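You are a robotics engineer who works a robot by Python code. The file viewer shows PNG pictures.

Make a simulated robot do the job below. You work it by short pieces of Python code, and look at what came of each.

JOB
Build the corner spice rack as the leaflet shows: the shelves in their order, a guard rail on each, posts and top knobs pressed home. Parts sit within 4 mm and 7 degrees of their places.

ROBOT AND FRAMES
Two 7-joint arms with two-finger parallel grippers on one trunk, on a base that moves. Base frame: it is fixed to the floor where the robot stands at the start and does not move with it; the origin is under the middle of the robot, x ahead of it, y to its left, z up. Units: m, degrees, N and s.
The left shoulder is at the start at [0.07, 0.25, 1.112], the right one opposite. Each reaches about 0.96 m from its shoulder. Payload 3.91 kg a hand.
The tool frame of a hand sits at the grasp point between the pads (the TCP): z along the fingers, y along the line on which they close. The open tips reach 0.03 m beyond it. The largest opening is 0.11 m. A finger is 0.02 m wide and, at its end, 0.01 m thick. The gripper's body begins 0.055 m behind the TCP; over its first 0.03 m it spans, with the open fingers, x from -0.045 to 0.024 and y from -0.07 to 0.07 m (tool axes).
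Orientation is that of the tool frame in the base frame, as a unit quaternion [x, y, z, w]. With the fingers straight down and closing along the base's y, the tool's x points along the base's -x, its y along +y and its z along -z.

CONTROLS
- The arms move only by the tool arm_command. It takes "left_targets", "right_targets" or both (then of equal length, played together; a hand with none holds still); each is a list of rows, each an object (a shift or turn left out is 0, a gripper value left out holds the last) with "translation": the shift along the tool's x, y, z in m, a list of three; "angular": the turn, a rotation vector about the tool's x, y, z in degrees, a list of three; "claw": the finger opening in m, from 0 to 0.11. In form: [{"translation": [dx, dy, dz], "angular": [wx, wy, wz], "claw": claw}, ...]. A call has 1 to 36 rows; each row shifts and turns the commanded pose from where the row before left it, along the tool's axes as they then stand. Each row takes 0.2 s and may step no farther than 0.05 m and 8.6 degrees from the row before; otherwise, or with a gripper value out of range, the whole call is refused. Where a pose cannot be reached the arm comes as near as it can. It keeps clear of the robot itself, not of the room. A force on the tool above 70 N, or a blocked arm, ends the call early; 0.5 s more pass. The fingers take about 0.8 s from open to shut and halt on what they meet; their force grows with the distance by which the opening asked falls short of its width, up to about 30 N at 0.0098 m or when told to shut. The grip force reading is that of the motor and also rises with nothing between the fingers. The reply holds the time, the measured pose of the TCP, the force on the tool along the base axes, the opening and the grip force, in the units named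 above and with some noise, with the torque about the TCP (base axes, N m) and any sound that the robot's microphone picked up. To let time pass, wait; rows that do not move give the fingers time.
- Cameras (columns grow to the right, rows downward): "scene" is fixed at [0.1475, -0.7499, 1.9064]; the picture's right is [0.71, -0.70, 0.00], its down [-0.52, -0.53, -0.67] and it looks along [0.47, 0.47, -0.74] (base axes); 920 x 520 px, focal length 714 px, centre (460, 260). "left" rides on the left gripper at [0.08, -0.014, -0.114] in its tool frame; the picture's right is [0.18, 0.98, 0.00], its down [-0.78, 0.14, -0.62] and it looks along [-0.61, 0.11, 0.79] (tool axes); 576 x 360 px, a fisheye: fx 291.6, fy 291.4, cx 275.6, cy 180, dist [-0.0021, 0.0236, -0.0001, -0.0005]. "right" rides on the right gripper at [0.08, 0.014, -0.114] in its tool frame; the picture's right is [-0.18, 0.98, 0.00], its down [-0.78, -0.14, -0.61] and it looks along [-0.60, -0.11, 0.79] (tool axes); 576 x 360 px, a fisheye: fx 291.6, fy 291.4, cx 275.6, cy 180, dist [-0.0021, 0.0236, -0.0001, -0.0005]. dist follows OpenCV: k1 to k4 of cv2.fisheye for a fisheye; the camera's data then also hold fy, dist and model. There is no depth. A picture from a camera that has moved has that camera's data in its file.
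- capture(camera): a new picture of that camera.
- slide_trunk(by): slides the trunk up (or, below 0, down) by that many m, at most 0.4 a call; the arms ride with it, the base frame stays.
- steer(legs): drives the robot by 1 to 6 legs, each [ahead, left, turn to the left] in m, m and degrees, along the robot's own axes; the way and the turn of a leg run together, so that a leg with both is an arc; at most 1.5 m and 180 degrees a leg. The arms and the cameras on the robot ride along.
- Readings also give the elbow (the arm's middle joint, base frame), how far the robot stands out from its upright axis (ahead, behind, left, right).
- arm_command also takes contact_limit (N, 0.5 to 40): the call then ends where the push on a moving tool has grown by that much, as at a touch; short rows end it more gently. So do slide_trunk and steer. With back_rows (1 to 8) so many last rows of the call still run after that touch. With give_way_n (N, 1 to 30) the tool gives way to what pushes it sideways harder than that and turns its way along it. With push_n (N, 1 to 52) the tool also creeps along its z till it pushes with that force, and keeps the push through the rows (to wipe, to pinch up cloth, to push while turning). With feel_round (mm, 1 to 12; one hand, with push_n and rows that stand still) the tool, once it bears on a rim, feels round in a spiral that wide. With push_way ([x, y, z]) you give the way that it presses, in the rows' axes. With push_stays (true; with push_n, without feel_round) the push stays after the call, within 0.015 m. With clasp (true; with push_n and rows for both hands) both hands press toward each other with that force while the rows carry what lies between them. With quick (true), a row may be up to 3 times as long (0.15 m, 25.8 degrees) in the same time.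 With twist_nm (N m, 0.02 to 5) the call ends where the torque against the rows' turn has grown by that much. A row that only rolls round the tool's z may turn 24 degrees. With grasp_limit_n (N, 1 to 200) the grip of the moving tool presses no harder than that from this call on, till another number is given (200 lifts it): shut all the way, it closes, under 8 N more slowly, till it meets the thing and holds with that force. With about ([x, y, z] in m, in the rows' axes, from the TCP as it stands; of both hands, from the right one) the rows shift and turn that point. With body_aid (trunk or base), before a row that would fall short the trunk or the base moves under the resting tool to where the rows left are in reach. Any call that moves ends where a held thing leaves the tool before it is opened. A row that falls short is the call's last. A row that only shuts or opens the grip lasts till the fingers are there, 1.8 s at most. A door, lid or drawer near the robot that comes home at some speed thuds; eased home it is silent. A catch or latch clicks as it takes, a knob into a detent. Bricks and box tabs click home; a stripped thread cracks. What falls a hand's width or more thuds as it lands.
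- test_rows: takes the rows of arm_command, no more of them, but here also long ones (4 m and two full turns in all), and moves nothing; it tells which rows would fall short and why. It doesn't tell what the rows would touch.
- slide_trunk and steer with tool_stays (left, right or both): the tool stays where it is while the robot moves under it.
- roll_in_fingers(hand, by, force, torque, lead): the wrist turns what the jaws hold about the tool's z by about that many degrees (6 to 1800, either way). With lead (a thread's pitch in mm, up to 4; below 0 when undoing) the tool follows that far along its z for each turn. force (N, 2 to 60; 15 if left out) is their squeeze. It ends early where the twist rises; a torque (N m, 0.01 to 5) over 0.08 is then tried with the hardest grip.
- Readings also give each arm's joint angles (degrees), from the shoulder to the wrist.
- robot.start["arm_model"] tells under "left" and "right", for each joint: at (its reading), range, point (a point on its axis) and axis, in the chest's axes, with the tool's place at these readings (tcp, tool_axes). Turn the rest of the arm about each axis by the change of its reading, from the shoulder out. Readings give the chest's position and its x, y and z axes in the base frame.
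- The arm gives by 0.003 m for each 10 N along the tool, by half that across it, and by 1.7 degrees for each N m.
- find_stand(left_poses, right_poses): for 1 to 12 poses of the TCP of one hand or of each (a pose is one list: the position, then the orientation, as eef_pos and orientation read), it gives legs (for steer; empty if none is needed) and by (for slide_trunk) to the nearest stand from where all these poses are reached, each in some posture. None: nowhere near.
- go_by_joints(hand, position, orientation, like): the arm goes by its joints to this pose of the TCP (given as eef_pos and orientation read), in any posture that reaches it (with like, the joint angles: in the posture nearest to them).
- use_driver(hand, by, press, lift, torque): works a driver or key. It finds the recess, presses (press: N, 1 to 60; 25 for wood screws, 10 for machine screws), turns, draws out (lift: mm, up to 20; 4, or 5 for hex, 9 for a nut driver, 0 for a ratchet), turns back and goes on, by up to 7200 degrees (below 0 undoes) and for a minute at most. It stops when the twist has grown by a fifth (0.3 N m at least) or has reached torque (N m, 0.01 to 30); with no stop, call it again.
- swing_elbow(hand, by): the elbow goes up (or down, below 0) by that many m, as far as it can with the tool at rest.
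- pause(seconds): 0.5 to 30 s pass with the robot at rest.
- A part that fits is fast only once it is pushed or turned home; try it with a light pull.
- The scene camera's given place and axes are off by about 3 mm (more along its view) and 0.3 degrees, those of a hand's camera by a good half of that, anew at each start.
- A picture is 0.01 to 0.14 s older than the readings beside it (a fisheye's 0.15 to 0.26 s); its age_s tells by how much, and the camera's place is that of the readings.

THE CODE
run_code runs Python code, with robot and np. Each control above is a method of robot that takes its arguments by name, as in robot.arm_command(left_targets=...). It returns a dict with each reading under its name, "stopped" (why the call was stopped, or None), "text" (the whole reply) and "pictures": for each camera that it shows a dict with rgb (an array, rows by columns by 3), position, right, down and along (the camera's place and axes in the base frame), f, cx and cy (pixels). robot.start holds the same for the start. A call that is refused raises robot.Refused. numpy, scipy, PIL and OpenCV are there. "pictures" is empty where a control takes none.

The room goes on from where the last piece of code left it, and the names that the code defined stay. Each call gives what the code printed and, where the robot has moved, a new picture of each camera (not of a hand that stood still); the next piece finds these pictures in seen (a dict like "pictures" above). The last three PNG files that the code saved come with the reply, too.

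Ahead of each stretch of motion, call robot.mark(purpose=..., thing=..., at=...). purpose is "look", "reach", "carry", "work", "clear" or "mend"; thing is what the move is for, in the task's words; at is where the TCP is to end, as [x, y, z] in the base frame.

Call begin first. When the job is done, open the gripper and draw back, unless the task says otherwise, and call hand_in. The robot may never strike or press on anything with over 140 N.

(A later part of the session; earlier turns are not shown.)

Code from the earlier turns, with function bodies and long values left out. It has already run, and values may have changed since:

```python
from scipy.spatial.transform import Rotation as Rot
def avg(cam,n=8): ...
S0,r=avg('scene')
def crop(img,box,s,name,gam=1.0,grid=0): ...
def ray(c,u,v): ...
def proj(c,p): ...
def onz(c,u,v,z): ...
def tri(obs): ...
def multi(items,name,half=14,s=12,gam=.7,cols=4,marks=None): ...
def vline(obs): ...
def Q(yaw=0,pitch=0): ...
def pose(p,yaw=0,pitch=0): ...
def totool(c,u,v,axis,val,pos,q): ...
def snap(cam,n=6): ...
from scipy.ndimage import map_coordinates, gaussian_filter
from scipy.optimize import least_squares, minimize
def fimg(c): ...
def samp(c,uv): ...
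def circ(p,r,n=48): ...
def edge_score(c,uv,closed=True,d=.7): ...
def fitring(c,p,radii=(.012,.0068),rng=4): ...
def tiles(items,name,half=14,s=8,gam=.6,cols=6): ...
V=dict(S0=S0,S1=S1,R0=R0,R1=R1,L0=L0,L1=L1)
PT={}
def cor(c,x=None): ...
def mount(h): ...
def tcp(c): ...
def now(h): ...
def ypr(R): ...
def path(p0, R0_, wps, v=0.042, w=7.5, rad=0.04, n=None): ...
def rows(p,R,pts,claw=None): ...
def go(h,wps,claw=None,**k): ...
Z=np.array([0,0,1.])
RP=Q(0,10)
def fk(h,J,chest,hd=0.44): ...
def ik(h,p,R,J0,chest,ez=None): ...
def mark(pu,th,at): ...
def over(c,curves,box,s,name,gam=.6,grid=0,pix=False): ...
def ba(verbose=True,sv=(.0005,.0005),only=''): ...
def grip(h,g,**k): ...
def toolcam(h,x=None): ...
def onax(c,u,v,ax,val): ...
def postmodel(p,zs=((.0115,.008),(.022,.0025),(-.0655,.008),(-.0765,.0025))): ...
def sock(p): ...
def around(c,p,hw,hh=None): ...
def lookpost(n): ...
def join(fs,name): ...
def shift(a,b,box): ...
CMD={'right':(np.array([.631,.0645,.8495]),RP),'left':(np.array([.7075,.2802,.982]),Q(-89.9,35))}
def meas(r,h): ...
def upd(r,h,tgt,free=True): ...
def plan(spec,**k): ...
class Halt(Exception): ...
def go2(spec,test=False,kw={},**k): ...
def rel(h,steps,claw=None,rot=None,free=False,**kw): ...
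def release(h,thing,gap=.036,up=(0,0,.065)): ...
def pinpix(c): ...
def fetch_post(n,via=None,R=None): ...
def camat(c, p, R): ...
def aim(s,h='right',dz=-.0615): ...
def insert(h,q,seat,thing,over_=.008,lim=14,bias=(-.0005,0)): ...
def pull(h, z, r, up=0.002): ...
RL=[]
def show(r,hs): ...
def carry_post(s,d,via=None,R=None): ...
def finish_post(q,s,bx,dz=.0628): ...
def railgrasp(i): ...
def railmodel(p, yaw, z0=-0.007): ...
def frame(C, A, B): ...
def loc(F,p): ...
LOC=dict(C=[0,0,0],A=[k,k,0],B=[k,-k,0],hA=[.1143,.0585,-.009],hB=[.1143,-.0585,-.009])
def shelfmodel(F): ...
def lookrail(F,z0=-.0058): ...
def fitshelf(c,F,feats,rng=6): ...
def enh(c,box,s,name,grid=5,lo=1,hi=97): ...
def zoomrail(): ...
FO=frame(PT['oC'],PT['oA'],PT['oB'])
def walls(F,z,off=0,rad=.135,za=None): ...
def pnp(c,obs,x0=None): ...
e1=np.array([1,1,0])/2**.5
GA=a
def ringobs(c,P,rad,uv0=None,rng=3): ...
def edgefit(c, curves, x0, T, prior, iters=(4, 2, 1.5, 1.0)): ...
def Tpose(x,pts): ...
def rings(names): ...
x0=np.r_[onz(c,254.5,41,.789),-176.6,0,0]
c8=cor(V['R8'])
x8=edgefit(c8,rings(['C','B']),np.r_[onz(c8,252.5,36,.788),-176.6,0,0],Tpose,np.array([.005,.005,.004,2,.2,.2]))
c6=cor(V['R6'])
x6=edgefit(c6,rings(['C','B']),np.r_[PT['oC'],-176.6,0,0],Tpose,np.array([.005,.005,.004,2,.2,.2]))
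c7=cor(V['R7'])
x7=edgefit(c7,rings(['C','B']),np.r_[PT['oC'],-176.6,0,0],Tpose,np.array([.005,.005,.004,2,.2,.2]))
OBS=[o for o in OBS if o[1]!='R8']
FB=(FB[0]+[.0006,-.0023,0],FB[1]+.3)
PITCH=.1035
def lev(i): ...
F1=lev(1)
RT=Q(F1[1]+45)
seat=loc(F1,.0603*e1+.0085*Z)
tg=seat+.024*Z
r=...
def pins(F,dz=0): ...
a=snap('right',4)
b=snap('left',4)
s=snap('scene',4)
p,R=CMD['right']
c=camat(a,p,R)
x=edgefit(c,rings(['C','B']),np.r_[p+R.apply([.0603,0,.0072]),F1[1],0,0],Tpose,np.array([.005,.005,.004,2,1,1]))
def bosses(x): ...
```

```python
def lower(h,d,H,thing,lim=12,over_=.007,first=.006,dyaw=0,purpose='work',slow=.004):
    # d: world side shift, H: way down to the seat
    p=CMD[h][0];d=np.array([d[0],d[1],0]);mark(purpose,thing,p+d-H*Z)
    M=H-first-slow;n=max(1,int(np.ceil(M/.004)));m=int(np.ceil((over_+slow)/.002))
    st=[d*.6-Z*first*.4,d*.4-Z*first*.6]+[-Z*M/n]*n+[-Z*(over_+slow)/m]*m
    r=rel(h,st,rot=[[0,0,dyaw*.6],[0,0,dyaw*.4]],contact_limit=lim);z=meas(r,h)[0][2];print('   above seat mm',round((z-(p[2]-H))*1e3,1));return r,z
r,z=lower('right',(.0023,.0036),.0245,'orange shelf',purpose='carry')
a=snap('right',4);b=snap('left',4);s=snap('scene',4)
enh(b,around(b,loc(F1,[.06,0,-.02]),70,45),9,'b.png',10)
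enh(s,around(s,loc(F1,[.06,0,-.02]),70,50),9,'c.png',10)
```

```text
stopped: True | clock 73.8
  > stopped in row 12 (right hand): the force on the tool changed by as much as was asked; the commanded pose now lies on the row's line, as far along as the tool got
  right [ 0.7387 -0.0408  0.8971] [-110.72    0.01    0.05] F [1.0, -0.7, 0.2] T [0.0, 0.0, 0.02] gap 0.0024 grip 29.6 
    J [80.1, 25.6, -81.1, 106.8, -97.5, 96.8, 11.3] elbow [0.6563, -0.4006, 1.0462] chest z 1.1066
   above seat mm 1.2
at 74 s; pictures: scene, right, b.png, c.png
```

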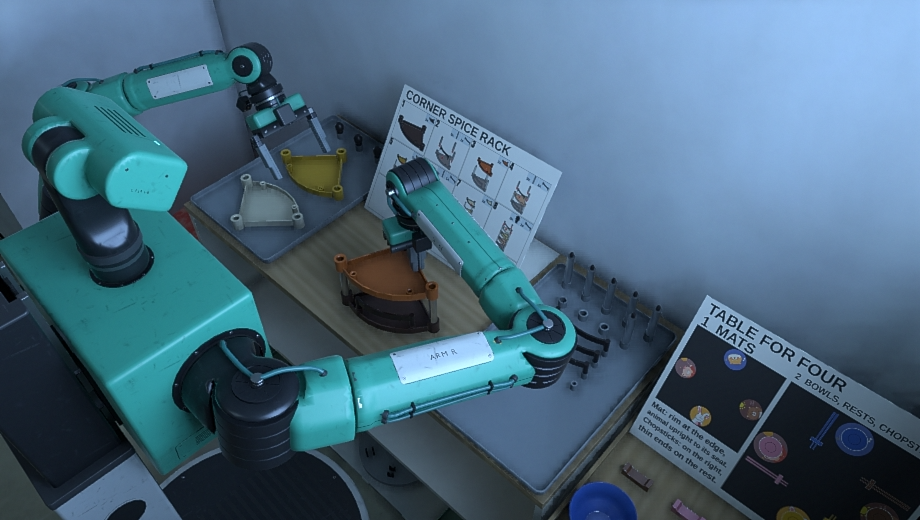

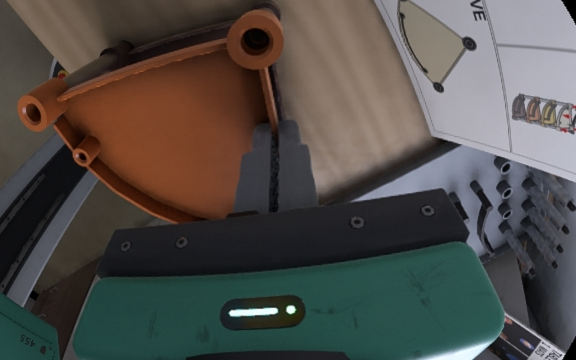

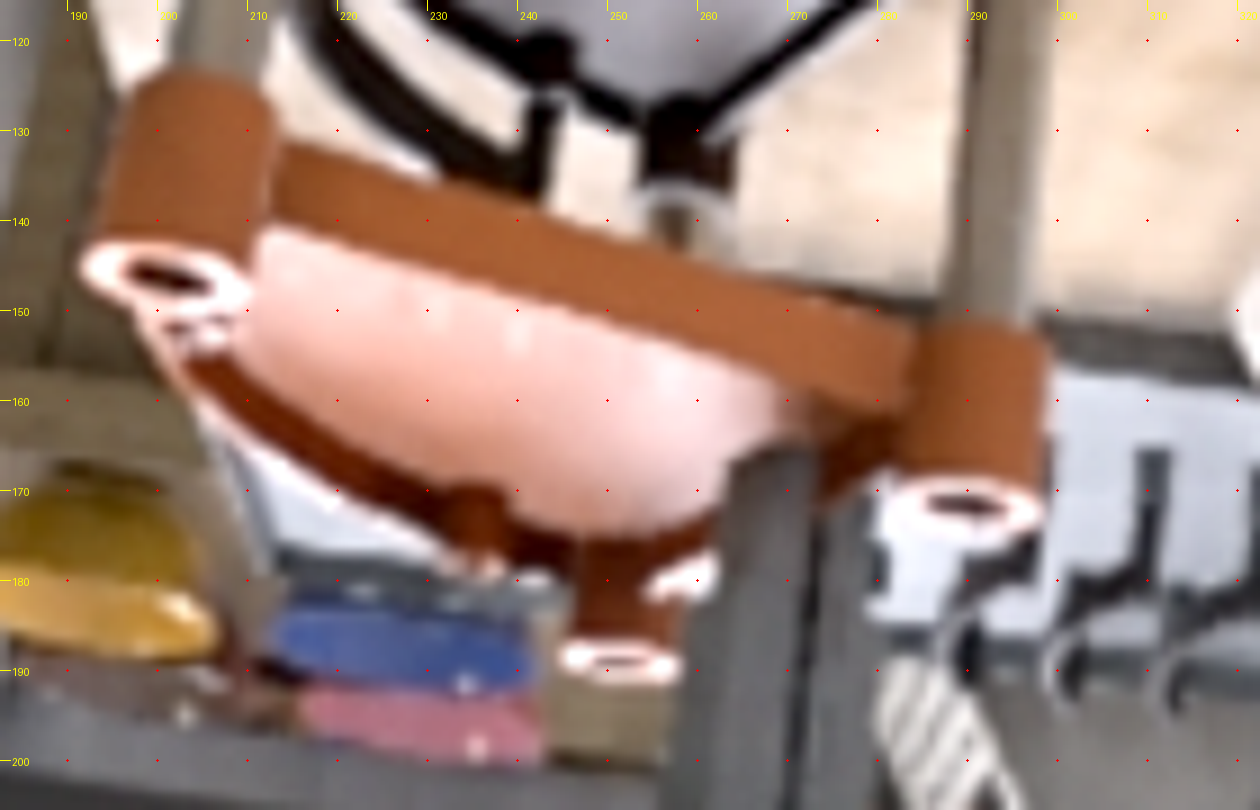

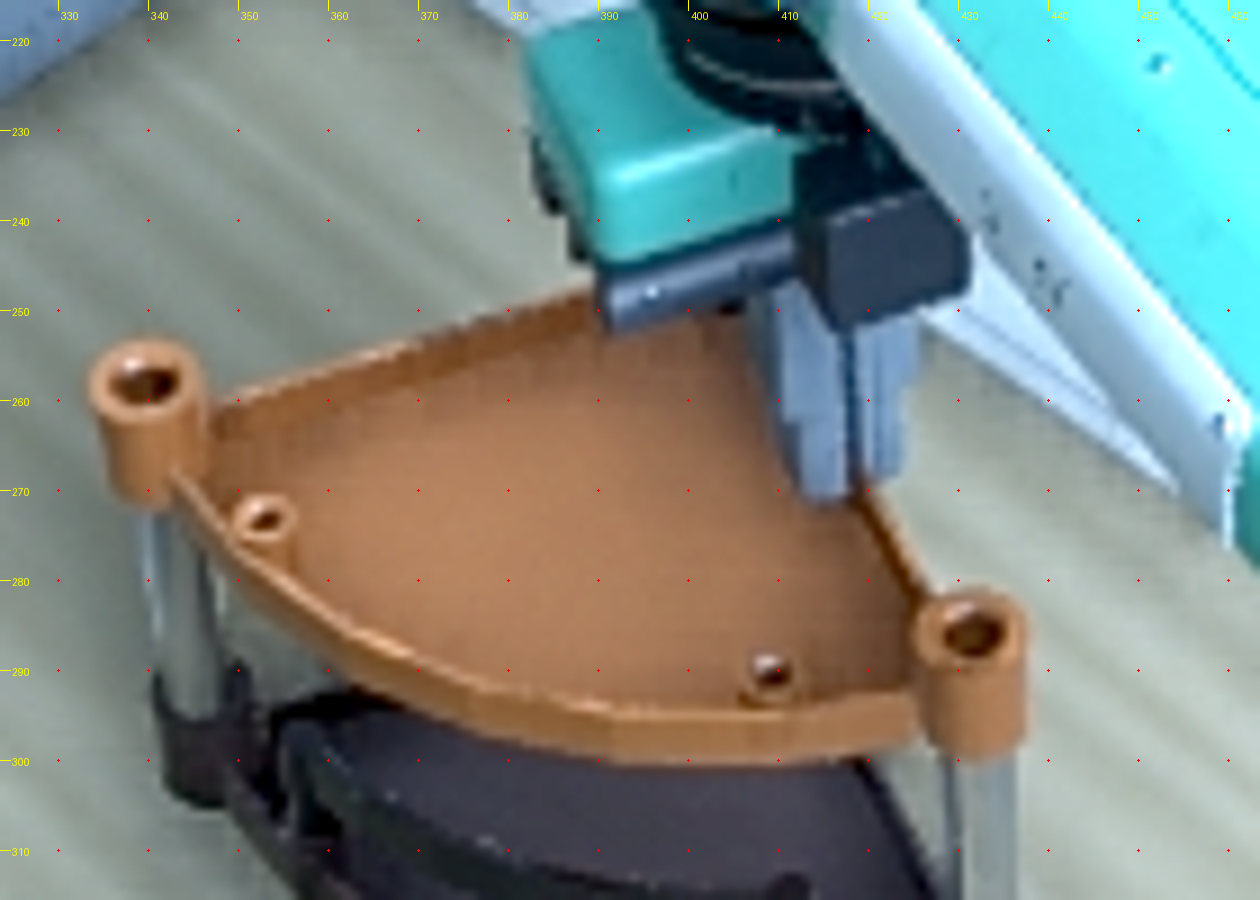

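```python
release('right','orange shelf',gap=.024,up=(0,0,.05))
def fetch_post(n,via=None,R=None,b=(0,.002,0)):
    R=R or RP;g=np.array([*PT[n][:2],.840]);mark('reach','post',g);p=CMD['right'][0];g=g+b
    via=via or [([.85,min(-.23,g[1]+.06),max(.94,p[2]-.01)],R)]
    r=go('right',via+[(g+[-.004,0,.075],R),(g,R,.6)],.036)
    c=snap('right',2);d=pinpix(c);print('pin offset px',d)
    if not(abs(d[0]-5.6)<12 and abs(d[1])<7 and d[2]>.75): raise Halt('pin')
    return d
d=fetch_post('p8',via=[([.82,-.22,.95],Q(-55,5))])
def fitlevel(F,views,names='CAB'):
    # shelf pose from standing cameras
    obs={n:[] for n in names};items=[]
    for v in views:
        c=cor(v)
        for n in names:
            uv,U=fitring(c,loc(F,LOC[n]),radii=(.012,.0062),rng=2);obs[n].append((c,*uv));items.append((v,uv,U,n))
    tiles(items,'c.png',half=14,s=7)
    P={n:tri(o) for n,o in obs.items()};print(P);return frame(P['C'][0],P['A'][0],P['B'][0])
F1=fitlevel(lev(1),[snap('scene',3),snap('left',3)]);print(F1,lev(1))
assert np.linalg.norm(F1[0]-lev(1)[0])<.006
F1=(np.r_[(F1[0][:2]+lev(1)[0][:2])/2,.8885],(F1[1]+FB[1])/2)
def carry_post(s,d,via=None,R=None,b=(.001,-.002,0)):
    R=R or RP
    dy=(d[0]-5.6)*.00044
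    if abs(dy)>.0012: r=rel('right',[CMD['right'][1].apply([0,dy,0]),[0,0,0]],{0:.028,1:0.0})
    else: r=rel('right',[[0,0,0]],0.0)
    if not .013<r['right_finger_gap']<.017: raise Halt('gap')
    p,R0_=CMD['right'];tg=s+.088*Z+b;mark('carry','post',s+.0625*Z)
    via=via or [([.85,min(-.23,(p[1]+s[1])/2-.05),max(.92,tg[2]+.02)],R)]
    go('right',[(p+.025*Z,R0_,.45),(p+.075*Z,R0_)]+via+[(tg+.035*Z,R),(tg,R,.6)])
    return aim(s)
sk=loc(F1,LOC['B']);q=carry_post(sk,d)
```

```text
stopped: False | clock 75.5
  right [ 0.739  -0.0402  0.9474] [-110.76    0.05   -0.02] F [-1.4, -0.2, -0.8] T [0.0, -0.01, 0.02] gap 0.0244 grip 0.1 
    J [83.9, 25.1, -78.1, 106.6, -92.8, 100.4, 11.9] elbow [0.6577, -0.3978, 1.0738] chest z 1.1067
stopped: False | clock 80.3
  right [ 0.9484 -0.404   0.8378] [ 0.25 10.09 -0.04] F [0.3, -0.1, -0.2] T [0.03, 0.02, -0.02] gap 0.0363 grip 0.1 
    J [77.5, 48.5, -81.0, 71.9, -101.8, 77.6, -156.3] elbow [0.5668, -0.5362, 1.0516] chest z 1.1079
    err mm [-0.5 -1.2 -2.2]
pin offset px (5, 5, 0.96)
{'C': (array([0.76  , 0.0146, 0.8884]), [array([ 0.2, -0.2]), array([-0.3, -0.3])]), 'A': (array([ 0.7116, -0.1105,  0.8857]), [array([-0.5,  0.5]), array([0.6, 0.4])]), 'B': (array([0.6332, 0.0622, 0.8882]), [array([ 0.1, -0.1]), array([-0.2, -0.1])])}
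(array([0.7596, 0.0149, 0.8874]), np.float64(-155.73332987914492)) (array([0.7595, 0.0141, 0.8879]), np.float64(-155.78505957845147))
stopped: False | clock 80.9
  right [ 0.9491 -0.4039  0.8376] [ 0.23 10.01 -0.04] F [-0.3, -0.2, 0.8] T [-0.06, -0.01, 0.07] gap 0.0149 grip 29.6 
    J [77.5, 48.3, -81.0, 71.8, -101.8, 77.7, -156.2] elbow [0.5655, -0.533, 1.0504] chest z 1.1079
stopped: False | clock 85.8
  right [0.6337 0.0623 0.9756] [ 0.24 10.05 -0.06] F [-0.4, -0.1, -1.0] T [0.0, -0.01, 0.0] gap 0.0149 grip 30.0 
    J [95.0, 10.5, -85.3, 116.5, -92.8, 95.6, -74.1] elbow [0.6869, -0.3031, 1.1437] chest z 1.1083
    err mm [-0.6  1.9 -0.9]
socket seen at [0.635  0.0609 0.8885] offset mm [ 1.  -0.5]
at 86 s; pictures: scene, right, c.png, a.png
```

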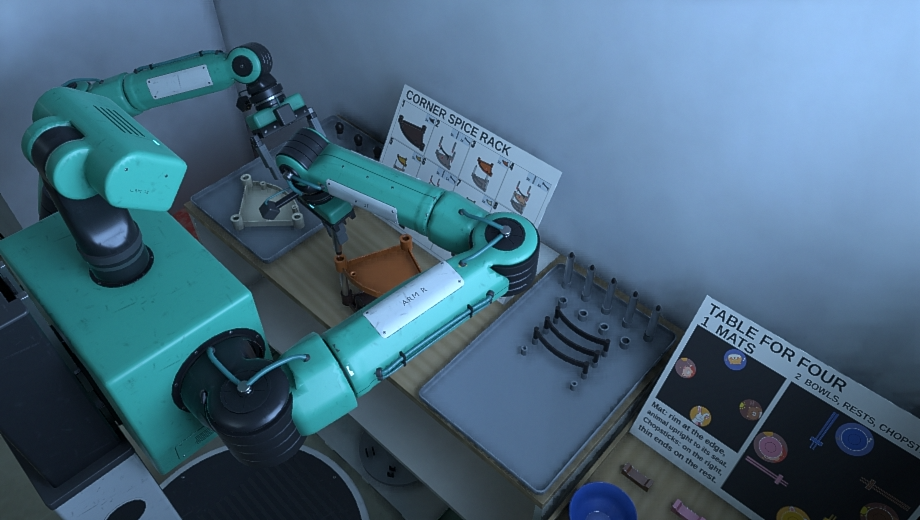

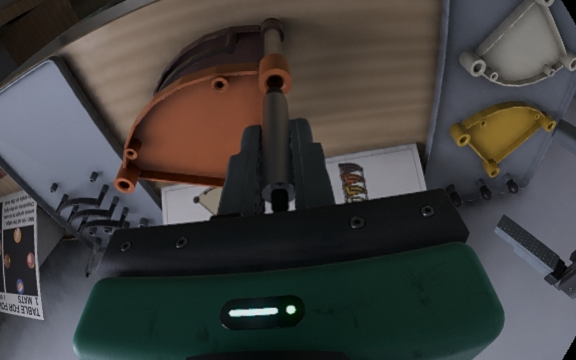

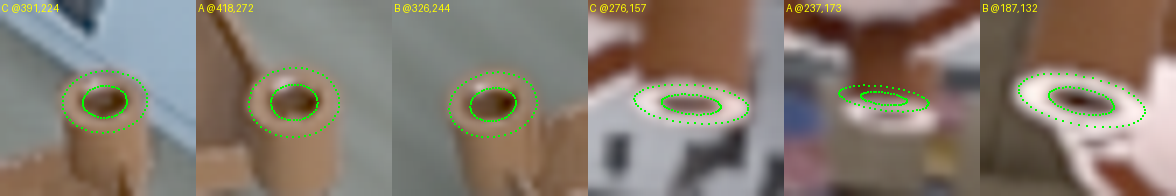

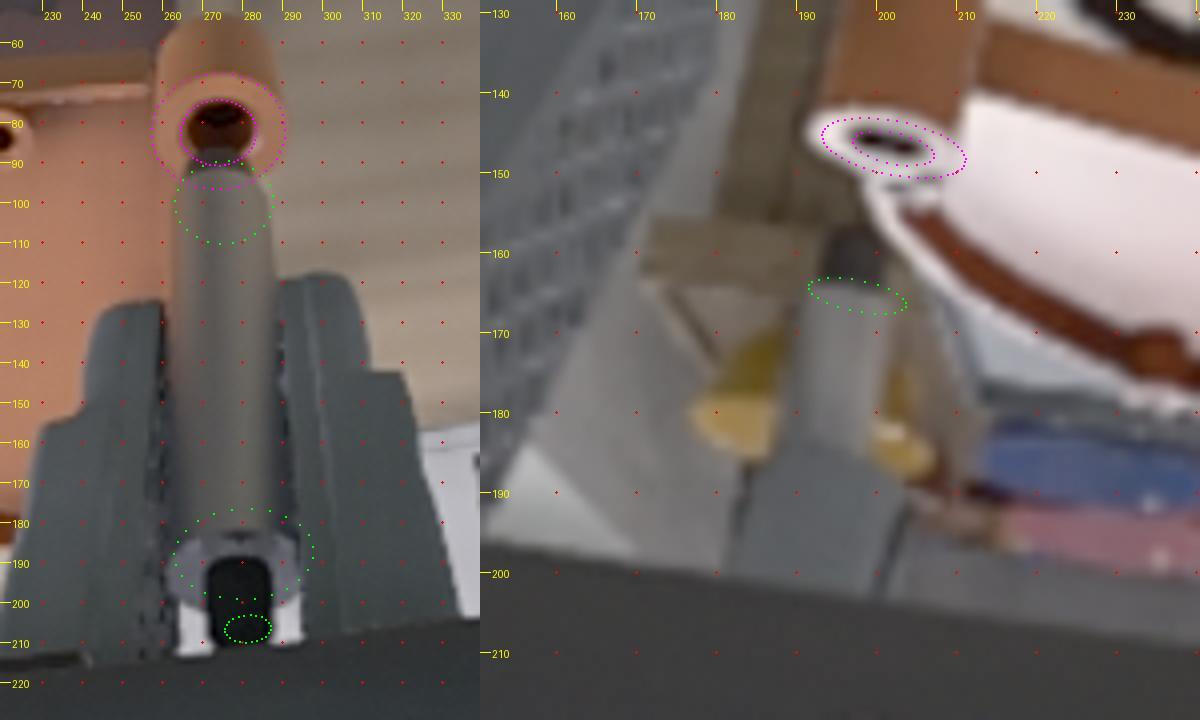

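```python
sh=finish_post(q,sk,-.0009,dz=.061)
assert np.abs(sh[0]).max()<.7
release('right','post',up=(.02,0,.065))
wall=[onz(cor(V['R2']),u/2.5,v/2.5,.757) for u,v in[(1078,327),(930,347),(330,462),(100,457)]];print('wall foot',wall)
```

```text
stopped: True | clock 88.6
  > heard: snap
  > stopped in row 11 (right hand): the force on the tool changed by as much as was asked; the commanded pose now lies on the row's line, as far along as the tool got
  right [0.6348 0.0599 0.9483] [0.25 9.99 0.1 ] F [0.0, 0.9, -0.6] T [0.08, 0.0, 0.01] gap 0.0149 grip 30.0 
    J [92.8, 10.9, -87.7, 117.0, -96.0, 93.9, -74.0] elbow [0.6852, -0.3054, 1.1285] chest z 1.1081
   above seat mm -1.2
stopped: False | clock 89.1
  right [0.6335 0.0591 0.9493] [0.23 9.83 0.25] F [-0.5, 1.3, -1.4] T [0.12, 0.07, 0.01] gap 0.0149 grip 30.3 
    J [92.8, 11.1, -87.6, 117.3, -95.9, 93.9, -74.0] elbow [0.6873, -0.3034, 1.1266] chest z 1.1083
socket moved in hand picture (array([ 0.01, -0.06]), 0.999)
stopped: False | clock 90.7
  right [0.6548 0.0593 1.0163] [ 0.41 10.06 -0.34] F [0.3, 0.0, -0.1] T [0.02, 0.02, 0.0] gap 0.036 grip 0.0 
    J [98.0, 11.4, -82.1, 113.0, -89.1, 97.9, -78.4] elbow [0.6804, -0.3046, 1.1651] chest z 1.1083
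wall foot [array([ 1.0488, -0.0809,  0.757 ]), array([ 1.0501, -0.1591,  0.757 ]), array([ 1.0667, -0.4807,  0.757 ]), array([ 1.0277, -0.6516,  0.757 ])]
at 91 s; pictures: scene, right, b.png
```

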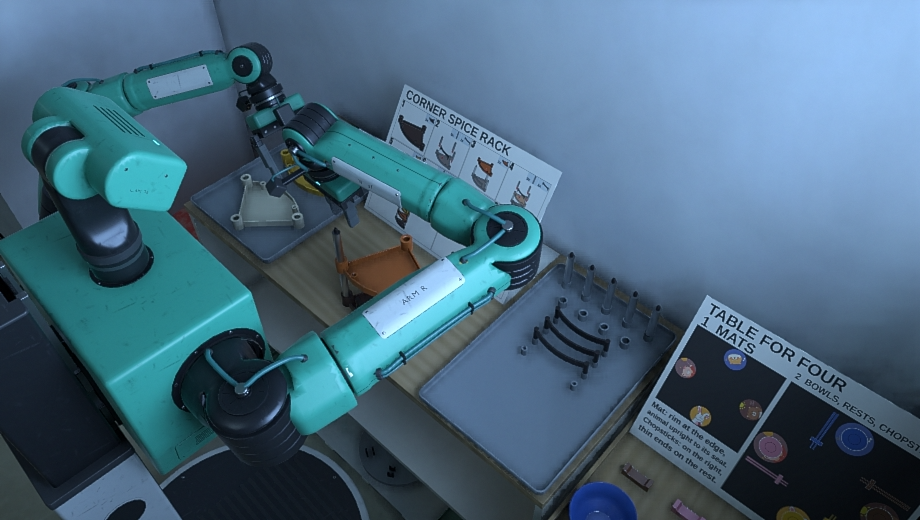

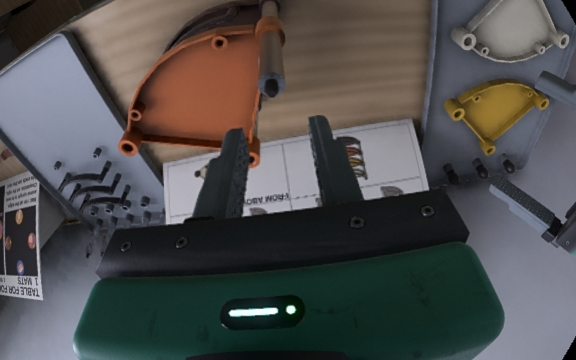

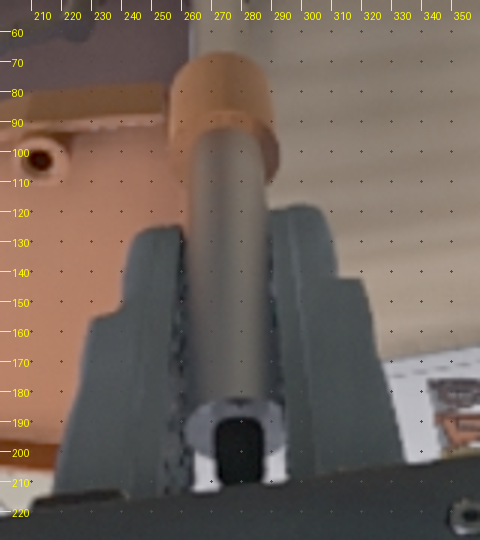

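```python
d=fetch_post('p4',via=[([.84,-.24,1.0],RP)],R=Q(-4,10),b=(0,.002,.001))
sk=loc(F1,LOC['C']);q=carry_post(sk,d,b=(.001,-.0015,0))
```

```text
stopped: False | clock 95.2
  right [ 0.9968 -0.4269  0.8424] [-4.19  9.91  0.01] F [0.1, 0.3, 0.1] T [-0.01, -0.02, 0.02] gap 0.036 grip 0.0 
    J [81.1, 42.0, -84.4, 56.5, -98.6, 76.5, -160.6] elbow [0.5975, -0.5006, 1.0609] chest z 1.1064
    err mm [ 0.4 -1.6  1.4]
pin offset px (6, -4, 0.95)
stopped: False | clock 96.4
  right [ 0.997  -0.427   0.8422] [-4.19  9.9   0.  ] F [-0.2, -0.1, -0.8] T [0.0, 0.03, 0.02] gap 0.0149 grip 30.3 
    J [81.1, 42.0, -84.4, 56.4, -98.6, 76.5, -160.6] elbow [0.5975, -0.5006, 1.0609] chest z 1.1064
stopped: False | clock 101.1
  right [0.7605 0.0138 0.9745] [-0.   10.23 -0.01] F [0.3, -0.4, -0.8] T [0.0, 0.0, -0.01] gap 0.0149 grip 30.2 
    J [92.9, 18.6, -84.7, 103.6, -96.3, 94.5, -95.1] elbow [0.6749, -0.3556, 1.1293] chest z 1.1057
    err mm [-0.1  0.7 -2. ]
socket seen at [0.7618 0.012  0.8885] offset mm [ 1.2 -1.4]
at 101 s; pictures: scene, right, a.png
```

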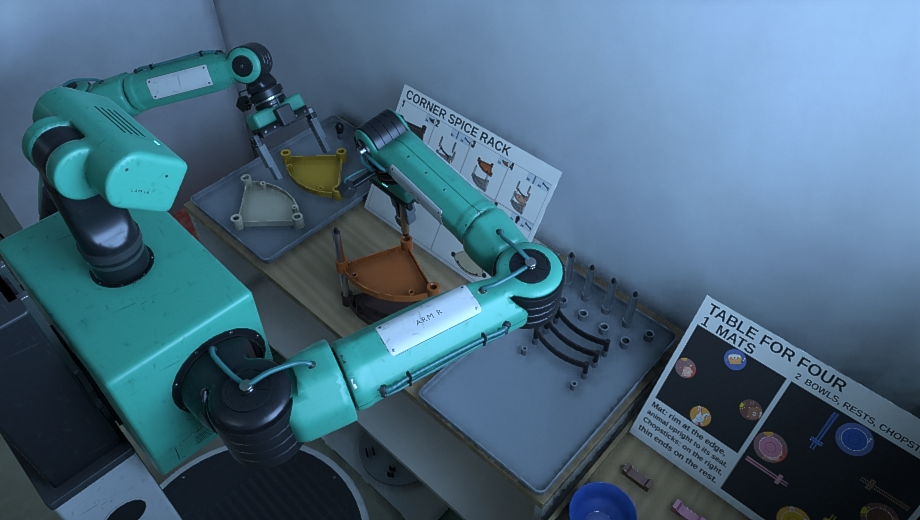

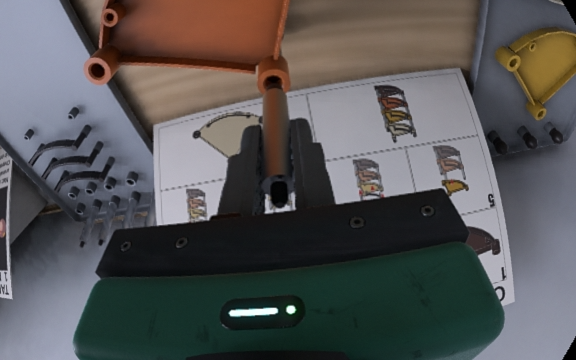

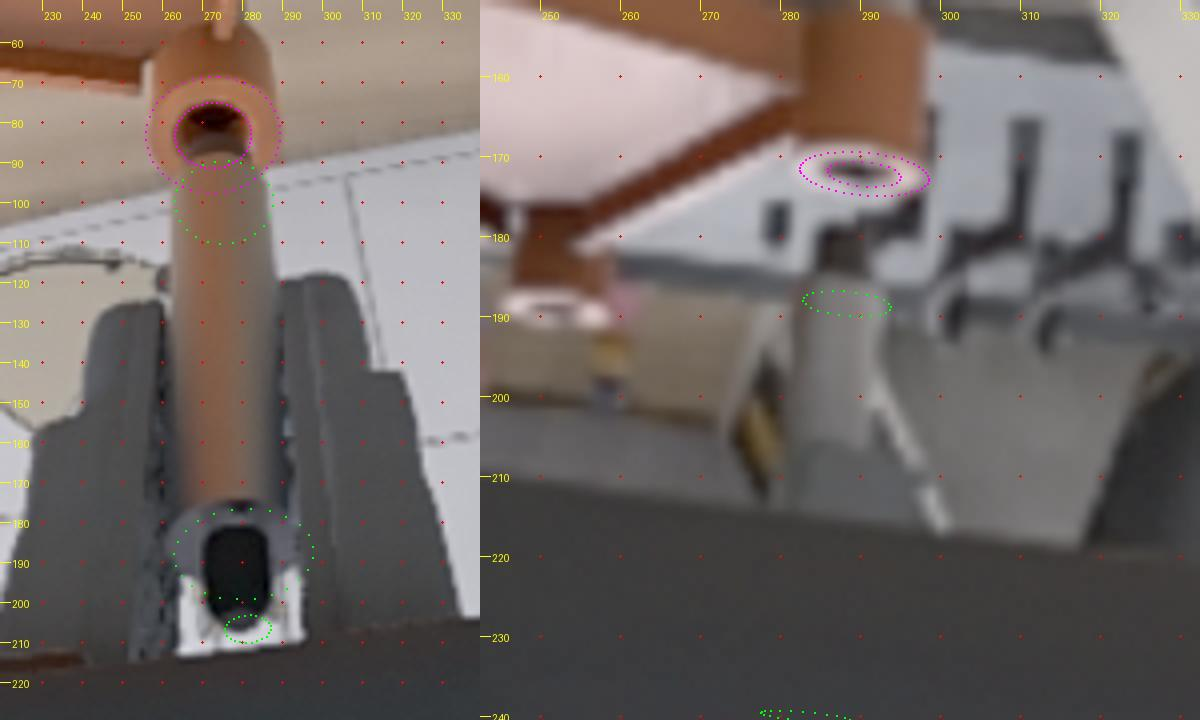

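```python
sh=finish_post(q,sk,.0002,dz=.0635)
assert np.abs(sh[0]).max()<.7
release('right','post',up=(.01,0,.065))
d=fetch_post('p3',via=[([.85,-.24,1.0],RP)],b=(0,.002,0))
sk=loc(F1,LOC['A']);q=carry_post(sk,d,b=(.0015,-.002,0))
```

```text
stopped: True | clock 103.7
  > heard: snap
  > stopped in row 10 (right hand): the force on the tool changed by as much as was asked; the commanded pose now lies on the row's line, as far along as the tool got
  right [0.7623 0.0119 0.9522] [-0.11 10.14  0.03] F [-0.1, 1.1, -0.3] T [0.04, 0.06, -0.03] gap 0.0149 grip 30.1 
    J [91.1, 18.8, -86.1, 103.7, -98.3, 92.9, -95.1] elbow [0.6739, -0.3569, 1.1157] chest z 1.1055
   above seat mm 0.2
stopped: False | clock 104.4
  right [0.762  0.0118 0.9522] [-0.08 10.28  0.08] F [1.0, 1.2, -1.5] T [0.09, -0.06, 0.02] gap 0.0149 grip 29.6 
    J [91.1, 18.9, -86.1, 103.9, -98.4, 92.9, -95.0] elbow [0.6733, -0.357, 1.1177] chest z 1.1056
socket moved in hand picture (array([-0.12, -0.06]), 0.997)
stopped: False | clock 106.1
  right [0.772  0.013  1.0196] [-0.02 10.22  0.01] F [0.5, -0.2, 0.5] T [0.01, 0.0, 0.0] gap 0.0358 grip 0.1 
    J [96.2, 17.9, -82.1, 100.2, -92.8, 97.2, -97.7] elbow [0.6759, -0.3519, 1.1529] chest z 1.1057
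stopped: False | clock 110.4
  right [ 0.9912 -0.3742  0.8382] [-0.09  9.91  0.22] F [-0.4, -0.6, -0.2] T [0.02, -0.04, -0.01] gap 0.0358 grip 0.1 
    J [80.6, 40.6, -84.8, 61.6, -99.4, 76.3, -158.0] elbow [0.6044, -0.492, 1.0582] chest z 1.1076
    err mm [-2.1  1.2 -1.8]
pin offset px (3, 7, 0.9)
Traceback (most recent call last):
  File "code50", line 5, in <module>
    d=fetch_post('p3',via=[([.85,-.24,1.0],RP)],b=(0,.002,0))
  File "code47", line 8, in fetch_post
    if not(abs(d[0]-5.6)<12 and abs(d[1])<7 and d[2]>.75): raise Halt('pin')
                                                           ^^^^^^^^^^^^^^^^^
Halt: pin
at 110 s; pictures: scene, right, b.png
```

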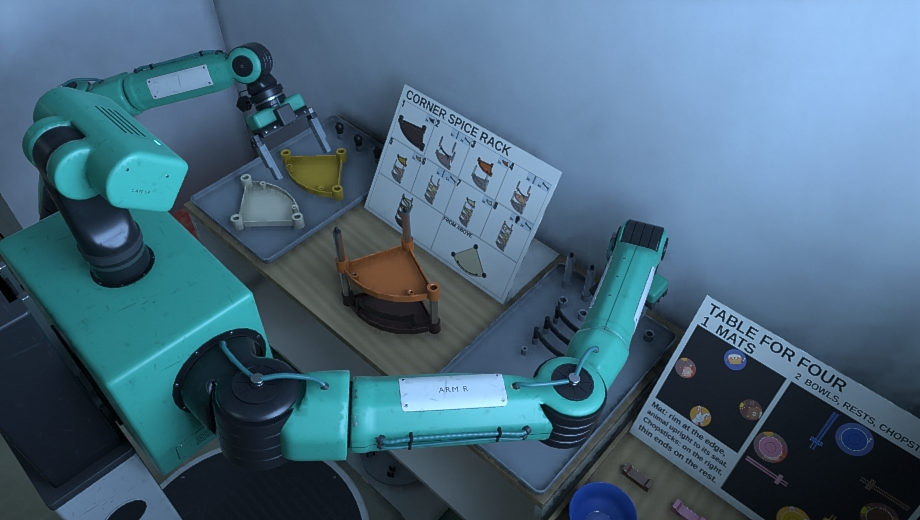

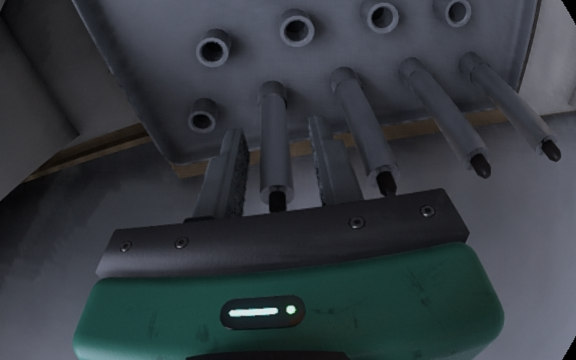

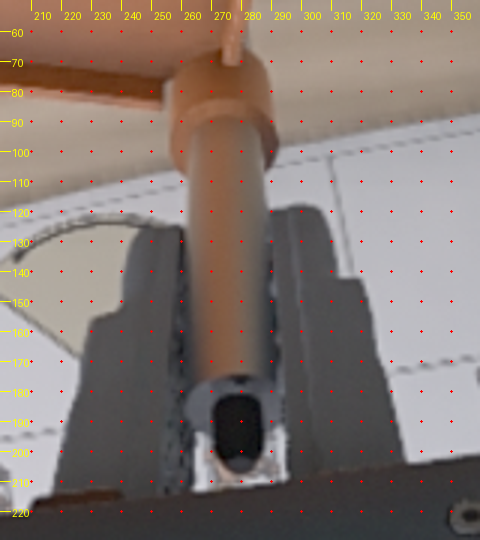

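```python
def carry_post(s,d,via=None,R=None,b=(.001,-.002,0),fix=(0,0,0),lift=None):
    R=R or RP
    dd=CMD['right'][1].apply([0,(d[0]-5.6)*.00044,0])+fix
    if np.linalg.norm(dd)>.0012: r=rel('right',[dd,[0,0,0]],{0:.030,1:0.0})
    else: r=rel('right',[[0,0,0]],0.0)
    if not .013<r['right_finger_gap']<.017: raise Halt('gap')
    p,R0_=CMD['right'];tg=s+.088*Z+b;mark('carry','post',s+.0625*Z)
    via=via or [([.85,min(-.23,(p[1]+s[1])/2-.05),max(.92,tg[2]+.02)],R)]
    go('right',[(p+.025*Z,R0_,.45),(p+(.075*Z if lift is None else lift),R0_)]+via+[(tg+.035*Z,R),(tg,R,.6)])
    return aim(s)
sk=loc(F1,LOC['A']);q=carry_post(sk,(3,7),b=(.0015,-.002,0),fix=(.002,0,.001))
```

```text
stopped: False | clock 111.1
  right [ 0.993  -0.3771  0.8408] [-0.09  9.81  0.19] F [0.2, -0.3, 0.1] T [-0.07, 0.02, 0.02] gap 0.0146 grip 30.0 
    J [80.8, 40.4, -84.7, 60.9, -99.3, 76.5, -158.5] elbow [0.6074, -0.4869, 1.0581] chest z 1.1076
stopped: False | clock 115.3
  right [ 0.7139 -0.1134  0.9759] [-0.07  9.95  0.21] F [0.1, 0.1, -0.5] T [-0.02, -0.02, 0.01] gap 0.0145 grip 29.7 
    J [92.2, 38.3, -83.0, 121.0, -94.2, 94.9, -97.3] elbow [0.6148, -0.4785, 1.1239] chest z 1.1073
    err mm [ 0.8  0.3 -0.6]
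socket seen at [ 0.7121 -0.1157  0.8885] offset mm [-1.5 -2.2]
at 115 s; pictures: scene, right, a.png
```

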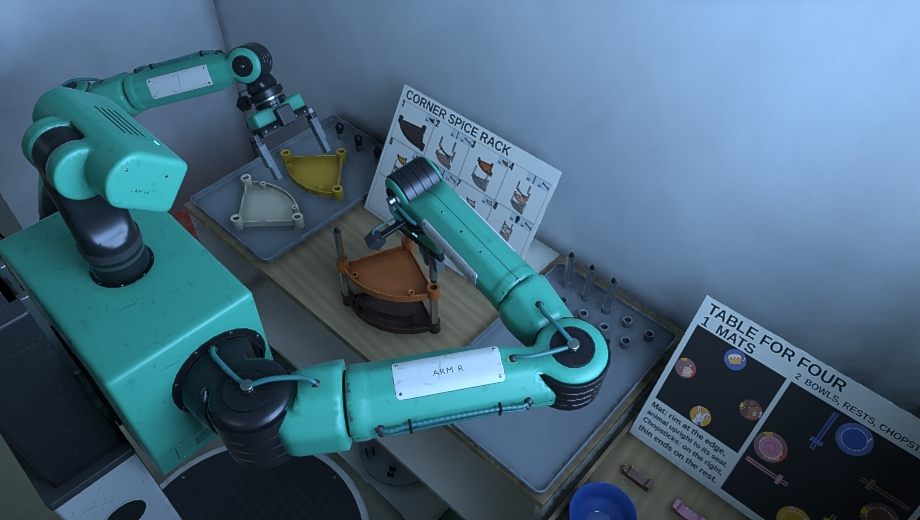

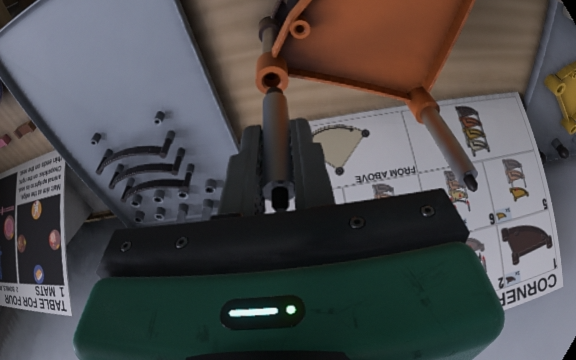

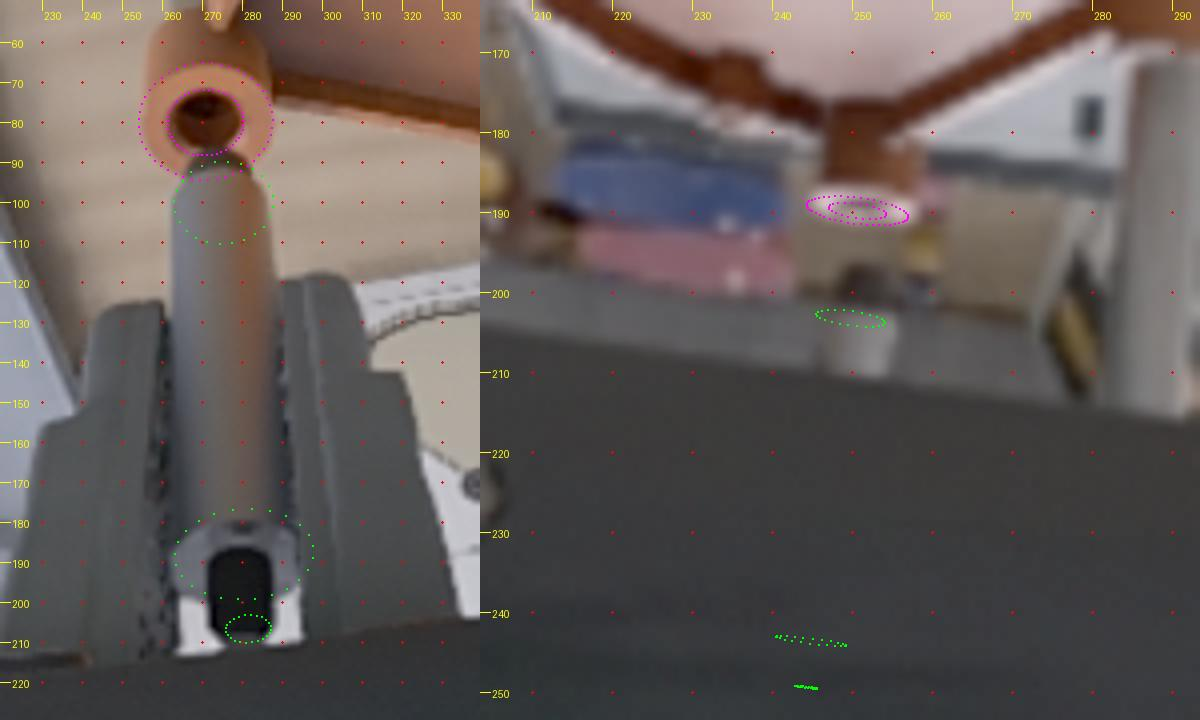

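```python
sh=finish_post(q,sk,-.0014,dz=.062)
assert np.abs(sh[0]).max()<.7
release('right','post',up=(.005,0,.065))
def reach_rail(i,via):
    g,RR=railgrasp(i);mark('reach','guard rail',g);gb=g+[0,.003,0]
    r=go('right',via+[(gb+.06*Z,RR),(gb+.022*Z,RR,.6)],.022)
    a=snap('right',3);p,R=CMD['right'];c=camat(a,p,R)
    uv,U=fitring(c,PT['r%d'%i],radii=(.005,),rng=9);leg=onz(c,*uv,.8085)
    t=leg-RR.apply([.0587,.0136,0]);t[2]=.8143;print('grasp',t,'vs',g,'from',p)
    over(a,[np.vstack(U),proj(c,railmodel(t,-86.6,-.0058))],(220,0,400,230),4,'a.png',.6,10,pix=True);return t,RR
t,RR=reach_rail(1,[([.79,-.26,.99],Q(-50,4))])
```

```text
stopped: True | clock 117.1
  > stopped in row 6 (right hand): the force on the tool changed by as much as was asked; the commanded pose now lies on the row's line, as far along as the tool got
  right [ 0.7104 -0.1177  0.9626] [-0.11  9.91  0.15] F [1.0, 0.8, 2.8] T [-0.02, -0.05, 0.03] gap 0.0145 grip 30.0 
    J [90.9, 39.0, -83.7, 122.2, -95.8, 94.1, -96.9] elbow [0.6148, -0.4855, 1.1171] chest z 1.1067
   above seat mm 12.1
Traceback (most recent call last):
  File "code52", line 2, in <module>
    sh=finish_post(q,sk,-.0014,dz=.062)
  File "code28", line 4, in finish_post
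    if 'snap' not in r['text']: raise Halt('no snap')
                                ^^^^^^^^^^^^^^^^^^^^^
Halt: no snap
at 117 s; pictures: scene, right
```

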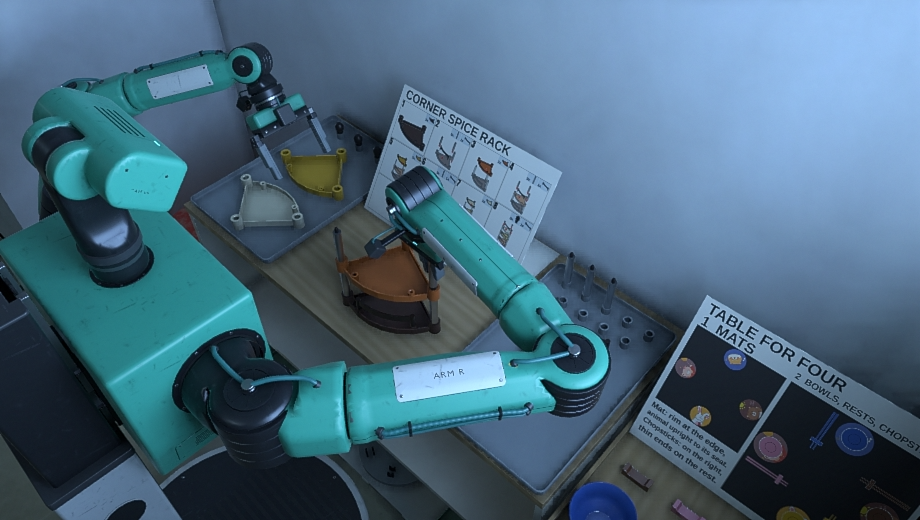

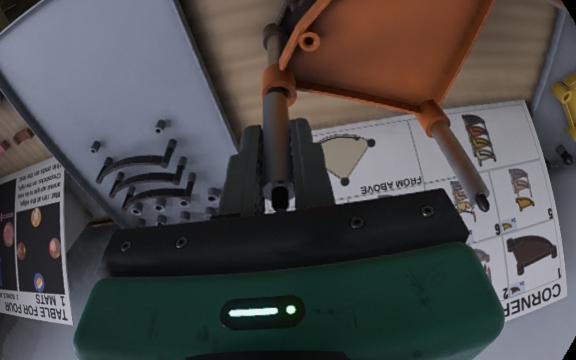

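```python
q=aim(sk)
for x in RL[-8:]: print(x['clock'],x['right_eef_pos'],x['chest position'],x['chest axes'][0],x['right_joint angles'])
```

```text
socket seen at [ 0.7143 -0.1153  0.8885] offset mm [3.9 2.4]
101.1 [0.7616, 0.0136, 0.9742] [0.2218, 0.0028, 1.1057] [1.0, 0.0076, -0.0037] [92.9, 18.6, -84.7, 103.6, -96.3, 94.5, -95.1]
103.7 [0.7635, 0.011, 0.9525] [0.2217, 0.0029, 1.1055] [1.0, 0.0075, -0.0037] [91.1, 18.8, -86.1, 103.7, -98.3, 92.9, -95.1]
104.4 [0.7621, 0.0117, 0.9524] [0.222, 0.0029, 1.1056] [1.0, 0.0075, -0.0039] [91.1, 18.9, -86.1, 103.9, -98.4, 92.9, -95.0]
106.1 [0.772, 0.0124, 1.0206] [0.2218, 0.0028, 1.1057] [1.0, 0.0076, -0.0037] [96.2, 17.9, -82.1, 100.2, -92.8, 97.2, -97.7]
110.4 [0.9911, -0.3743, 0.8382] [0.2225, 0.0008, 1.1076] [1.0, 0.0076, -0.0039] [80.6, 40.6, -84.8, 61.6, -99.4, 76.3, -158.0]
111.1 [0.9924, -0.3774, 0.8408] [0.2225, 0.0007, 1.1076] [1.0, 0.0075, -0.004] [80.8, 40.4, -84.7, 60.9, -99.3, 76.5, -158.5]
115.3 [0.7144, -0.1141, 0.9765] [0.222, 0.0013, 1.1073] [1.0, 0.0076, -0.0035] [92.2, 38.3, -83.0, 121.0, -94.2, 94.9, -97.3]
117.1 [0.7115, -0.1178, 0.9636] [0.2212, 0.0011, 1.1067] [1.0, 0.0075, -0.0033] [90.9, 39.0, -83.7, 122.2, -95.8, 94.1, -96.9]
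at 117 s; pictures: a.png
```

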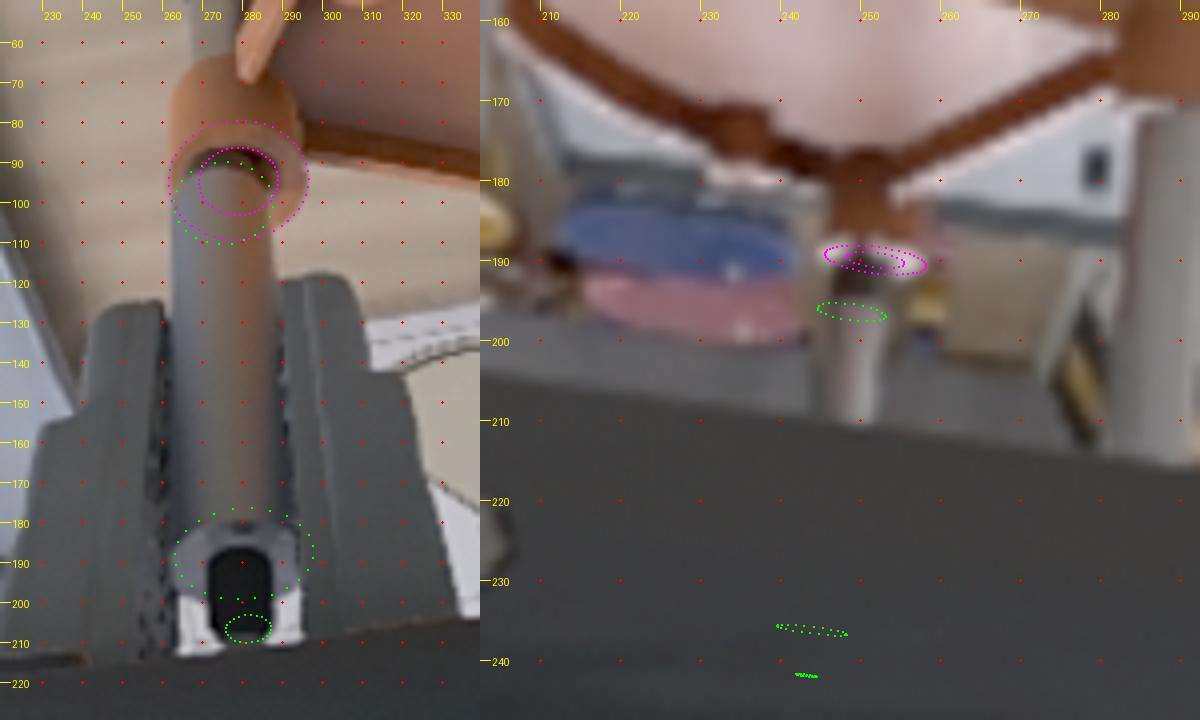

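```python
p=CMD['right'][0];mark('mend','post',p+[.002,.0014,.002])
r=rel('right',[[.0006,.0004,.0025],[.0014,.001,0]])
q=aim(sk);off=(q-CMD['right'][0])[:2]-[.0012,0]
if np.linalg.norm(off)<.0018:
    q=CMD['right'][0]+np.r_[off*.5,0]
    sh=finish_post(q,sk,0,dz=.062)
```

```text
stopped: False | clock 117.9
  right [ 0.711  -0.1149  0.9642] [-0.04  9.92  0.2 ] F [0.2, 0.4, -0.6] T [0.02, 0.04, 0.02] gap 0.0145 grip 30.1 
    J [91.0, 38.7, -83.5, 121.9, -95.6, 94.2, -97.0] elbow [0.6161, -0.4821, 1.1142] chest z 1.1069
socket seen at [ 0.7159 -0.1147  0.8885] offset mm [3.5 1.6]
at 118 s; pictures: scene, a.png
```

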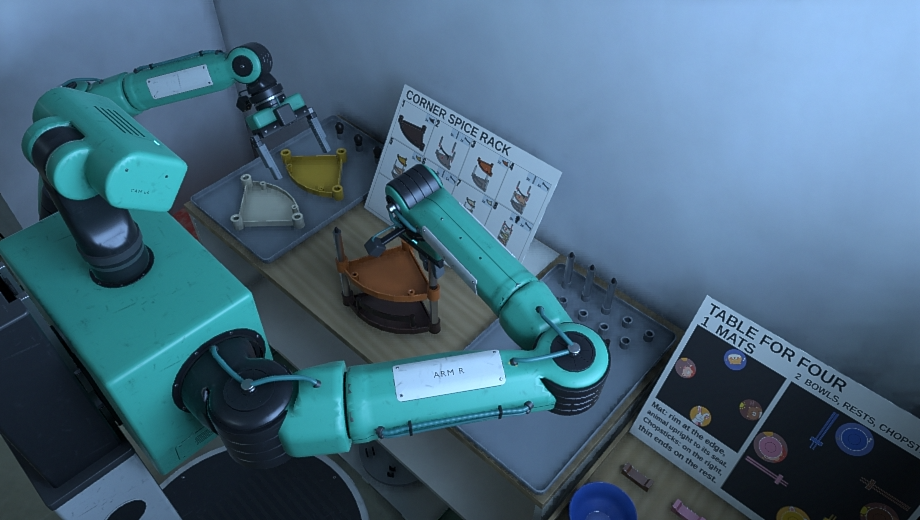

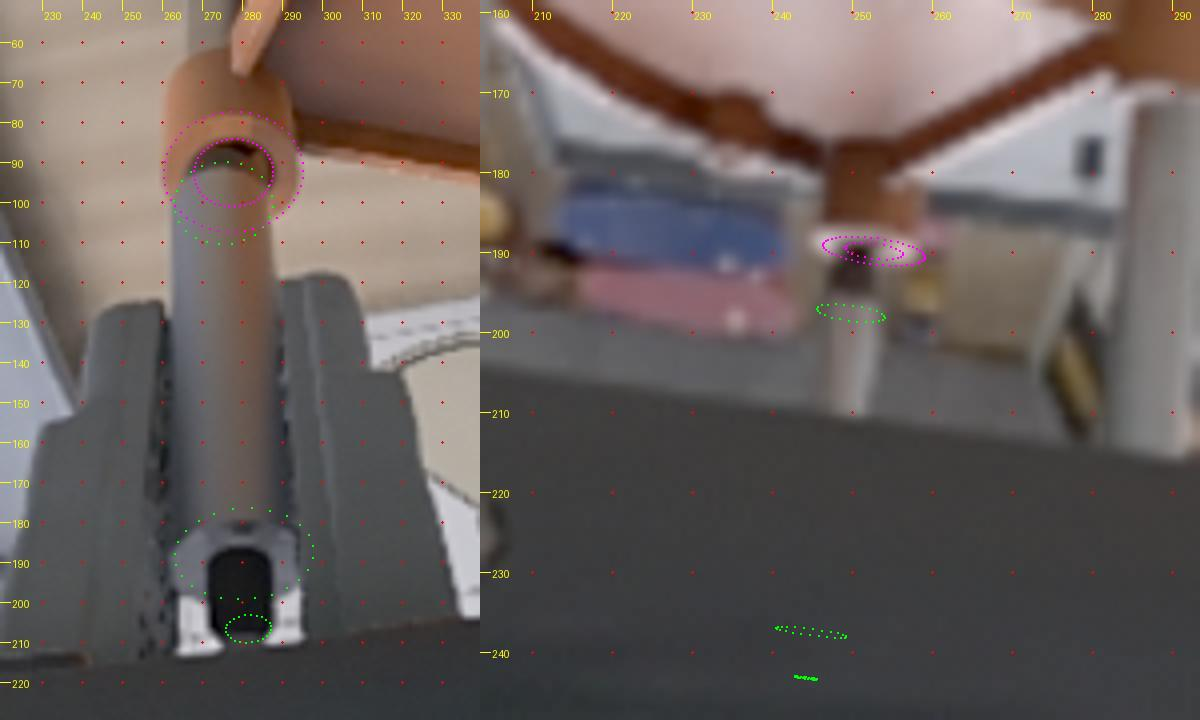

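```python
r=rel('right',[[.002,.0013,0]])
def feel(h,thing,at,N=16,mm=3,n=3):
    mark('work',thing,at);p,R=CMD[h]
    r=robot.arm_command(**{h+'_targets':[{'translation':[0,0,0]}]*n},push_n=N,feel_round=mm,push_way=[float(x) for x in R.inv().apply(-Z)]);show(r,[h])
    CMD[h]=(meas(r,h)[0],R);return r
q=aim(sk)
r=feel('right','post',sk+.062*Z)
crop(snap('right',2)['rgb'],(200,50,360,230),3,'b.png',.6,10)
```

```text
stopped: False | clock 118.4
  right [ 0.7138 -0.1143  0.9641] [-0.09  9.84  0.16] F [0.1, -0.2, -0.8] T [-0.01, 0.02, 0.0] gap 0.0145 grip 30.1 
    J [91.0, 38.5, -83.5, 121.4, -95.6, 94.2, -97.3] elbow [0.6144, -0.4781, 1.1147] chest z 1.1069
socket seen at [ 0.7106 -0.1137  0.8885] offset mm [-3.9  1.3]
stopped: True | clock 121.2
  > the right tool went since the first touch: [0.0, 0.0002, -0.0008]
  > heard: snap
  > stopped in row 3 (right hand): it sank and bears again, or is held from two sides; the commanded pose is now the measured one
  right [ 0.713  -0.1146  0.9506] [ 0.02  9.86 -0.04] F [-0.3, -1.1, 1.4] T [0.03, -0.02, 0.02] gap 0.0145 grip 30.0 
    J [89.7, 38.4, -84.4, 121.5, -97.3, 93.5, -97.1] elbow [0.6172, -0.4799, 1.1094] chest z 1.1067
at 121 s; pictures: scene, right, a.png, b.png
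```

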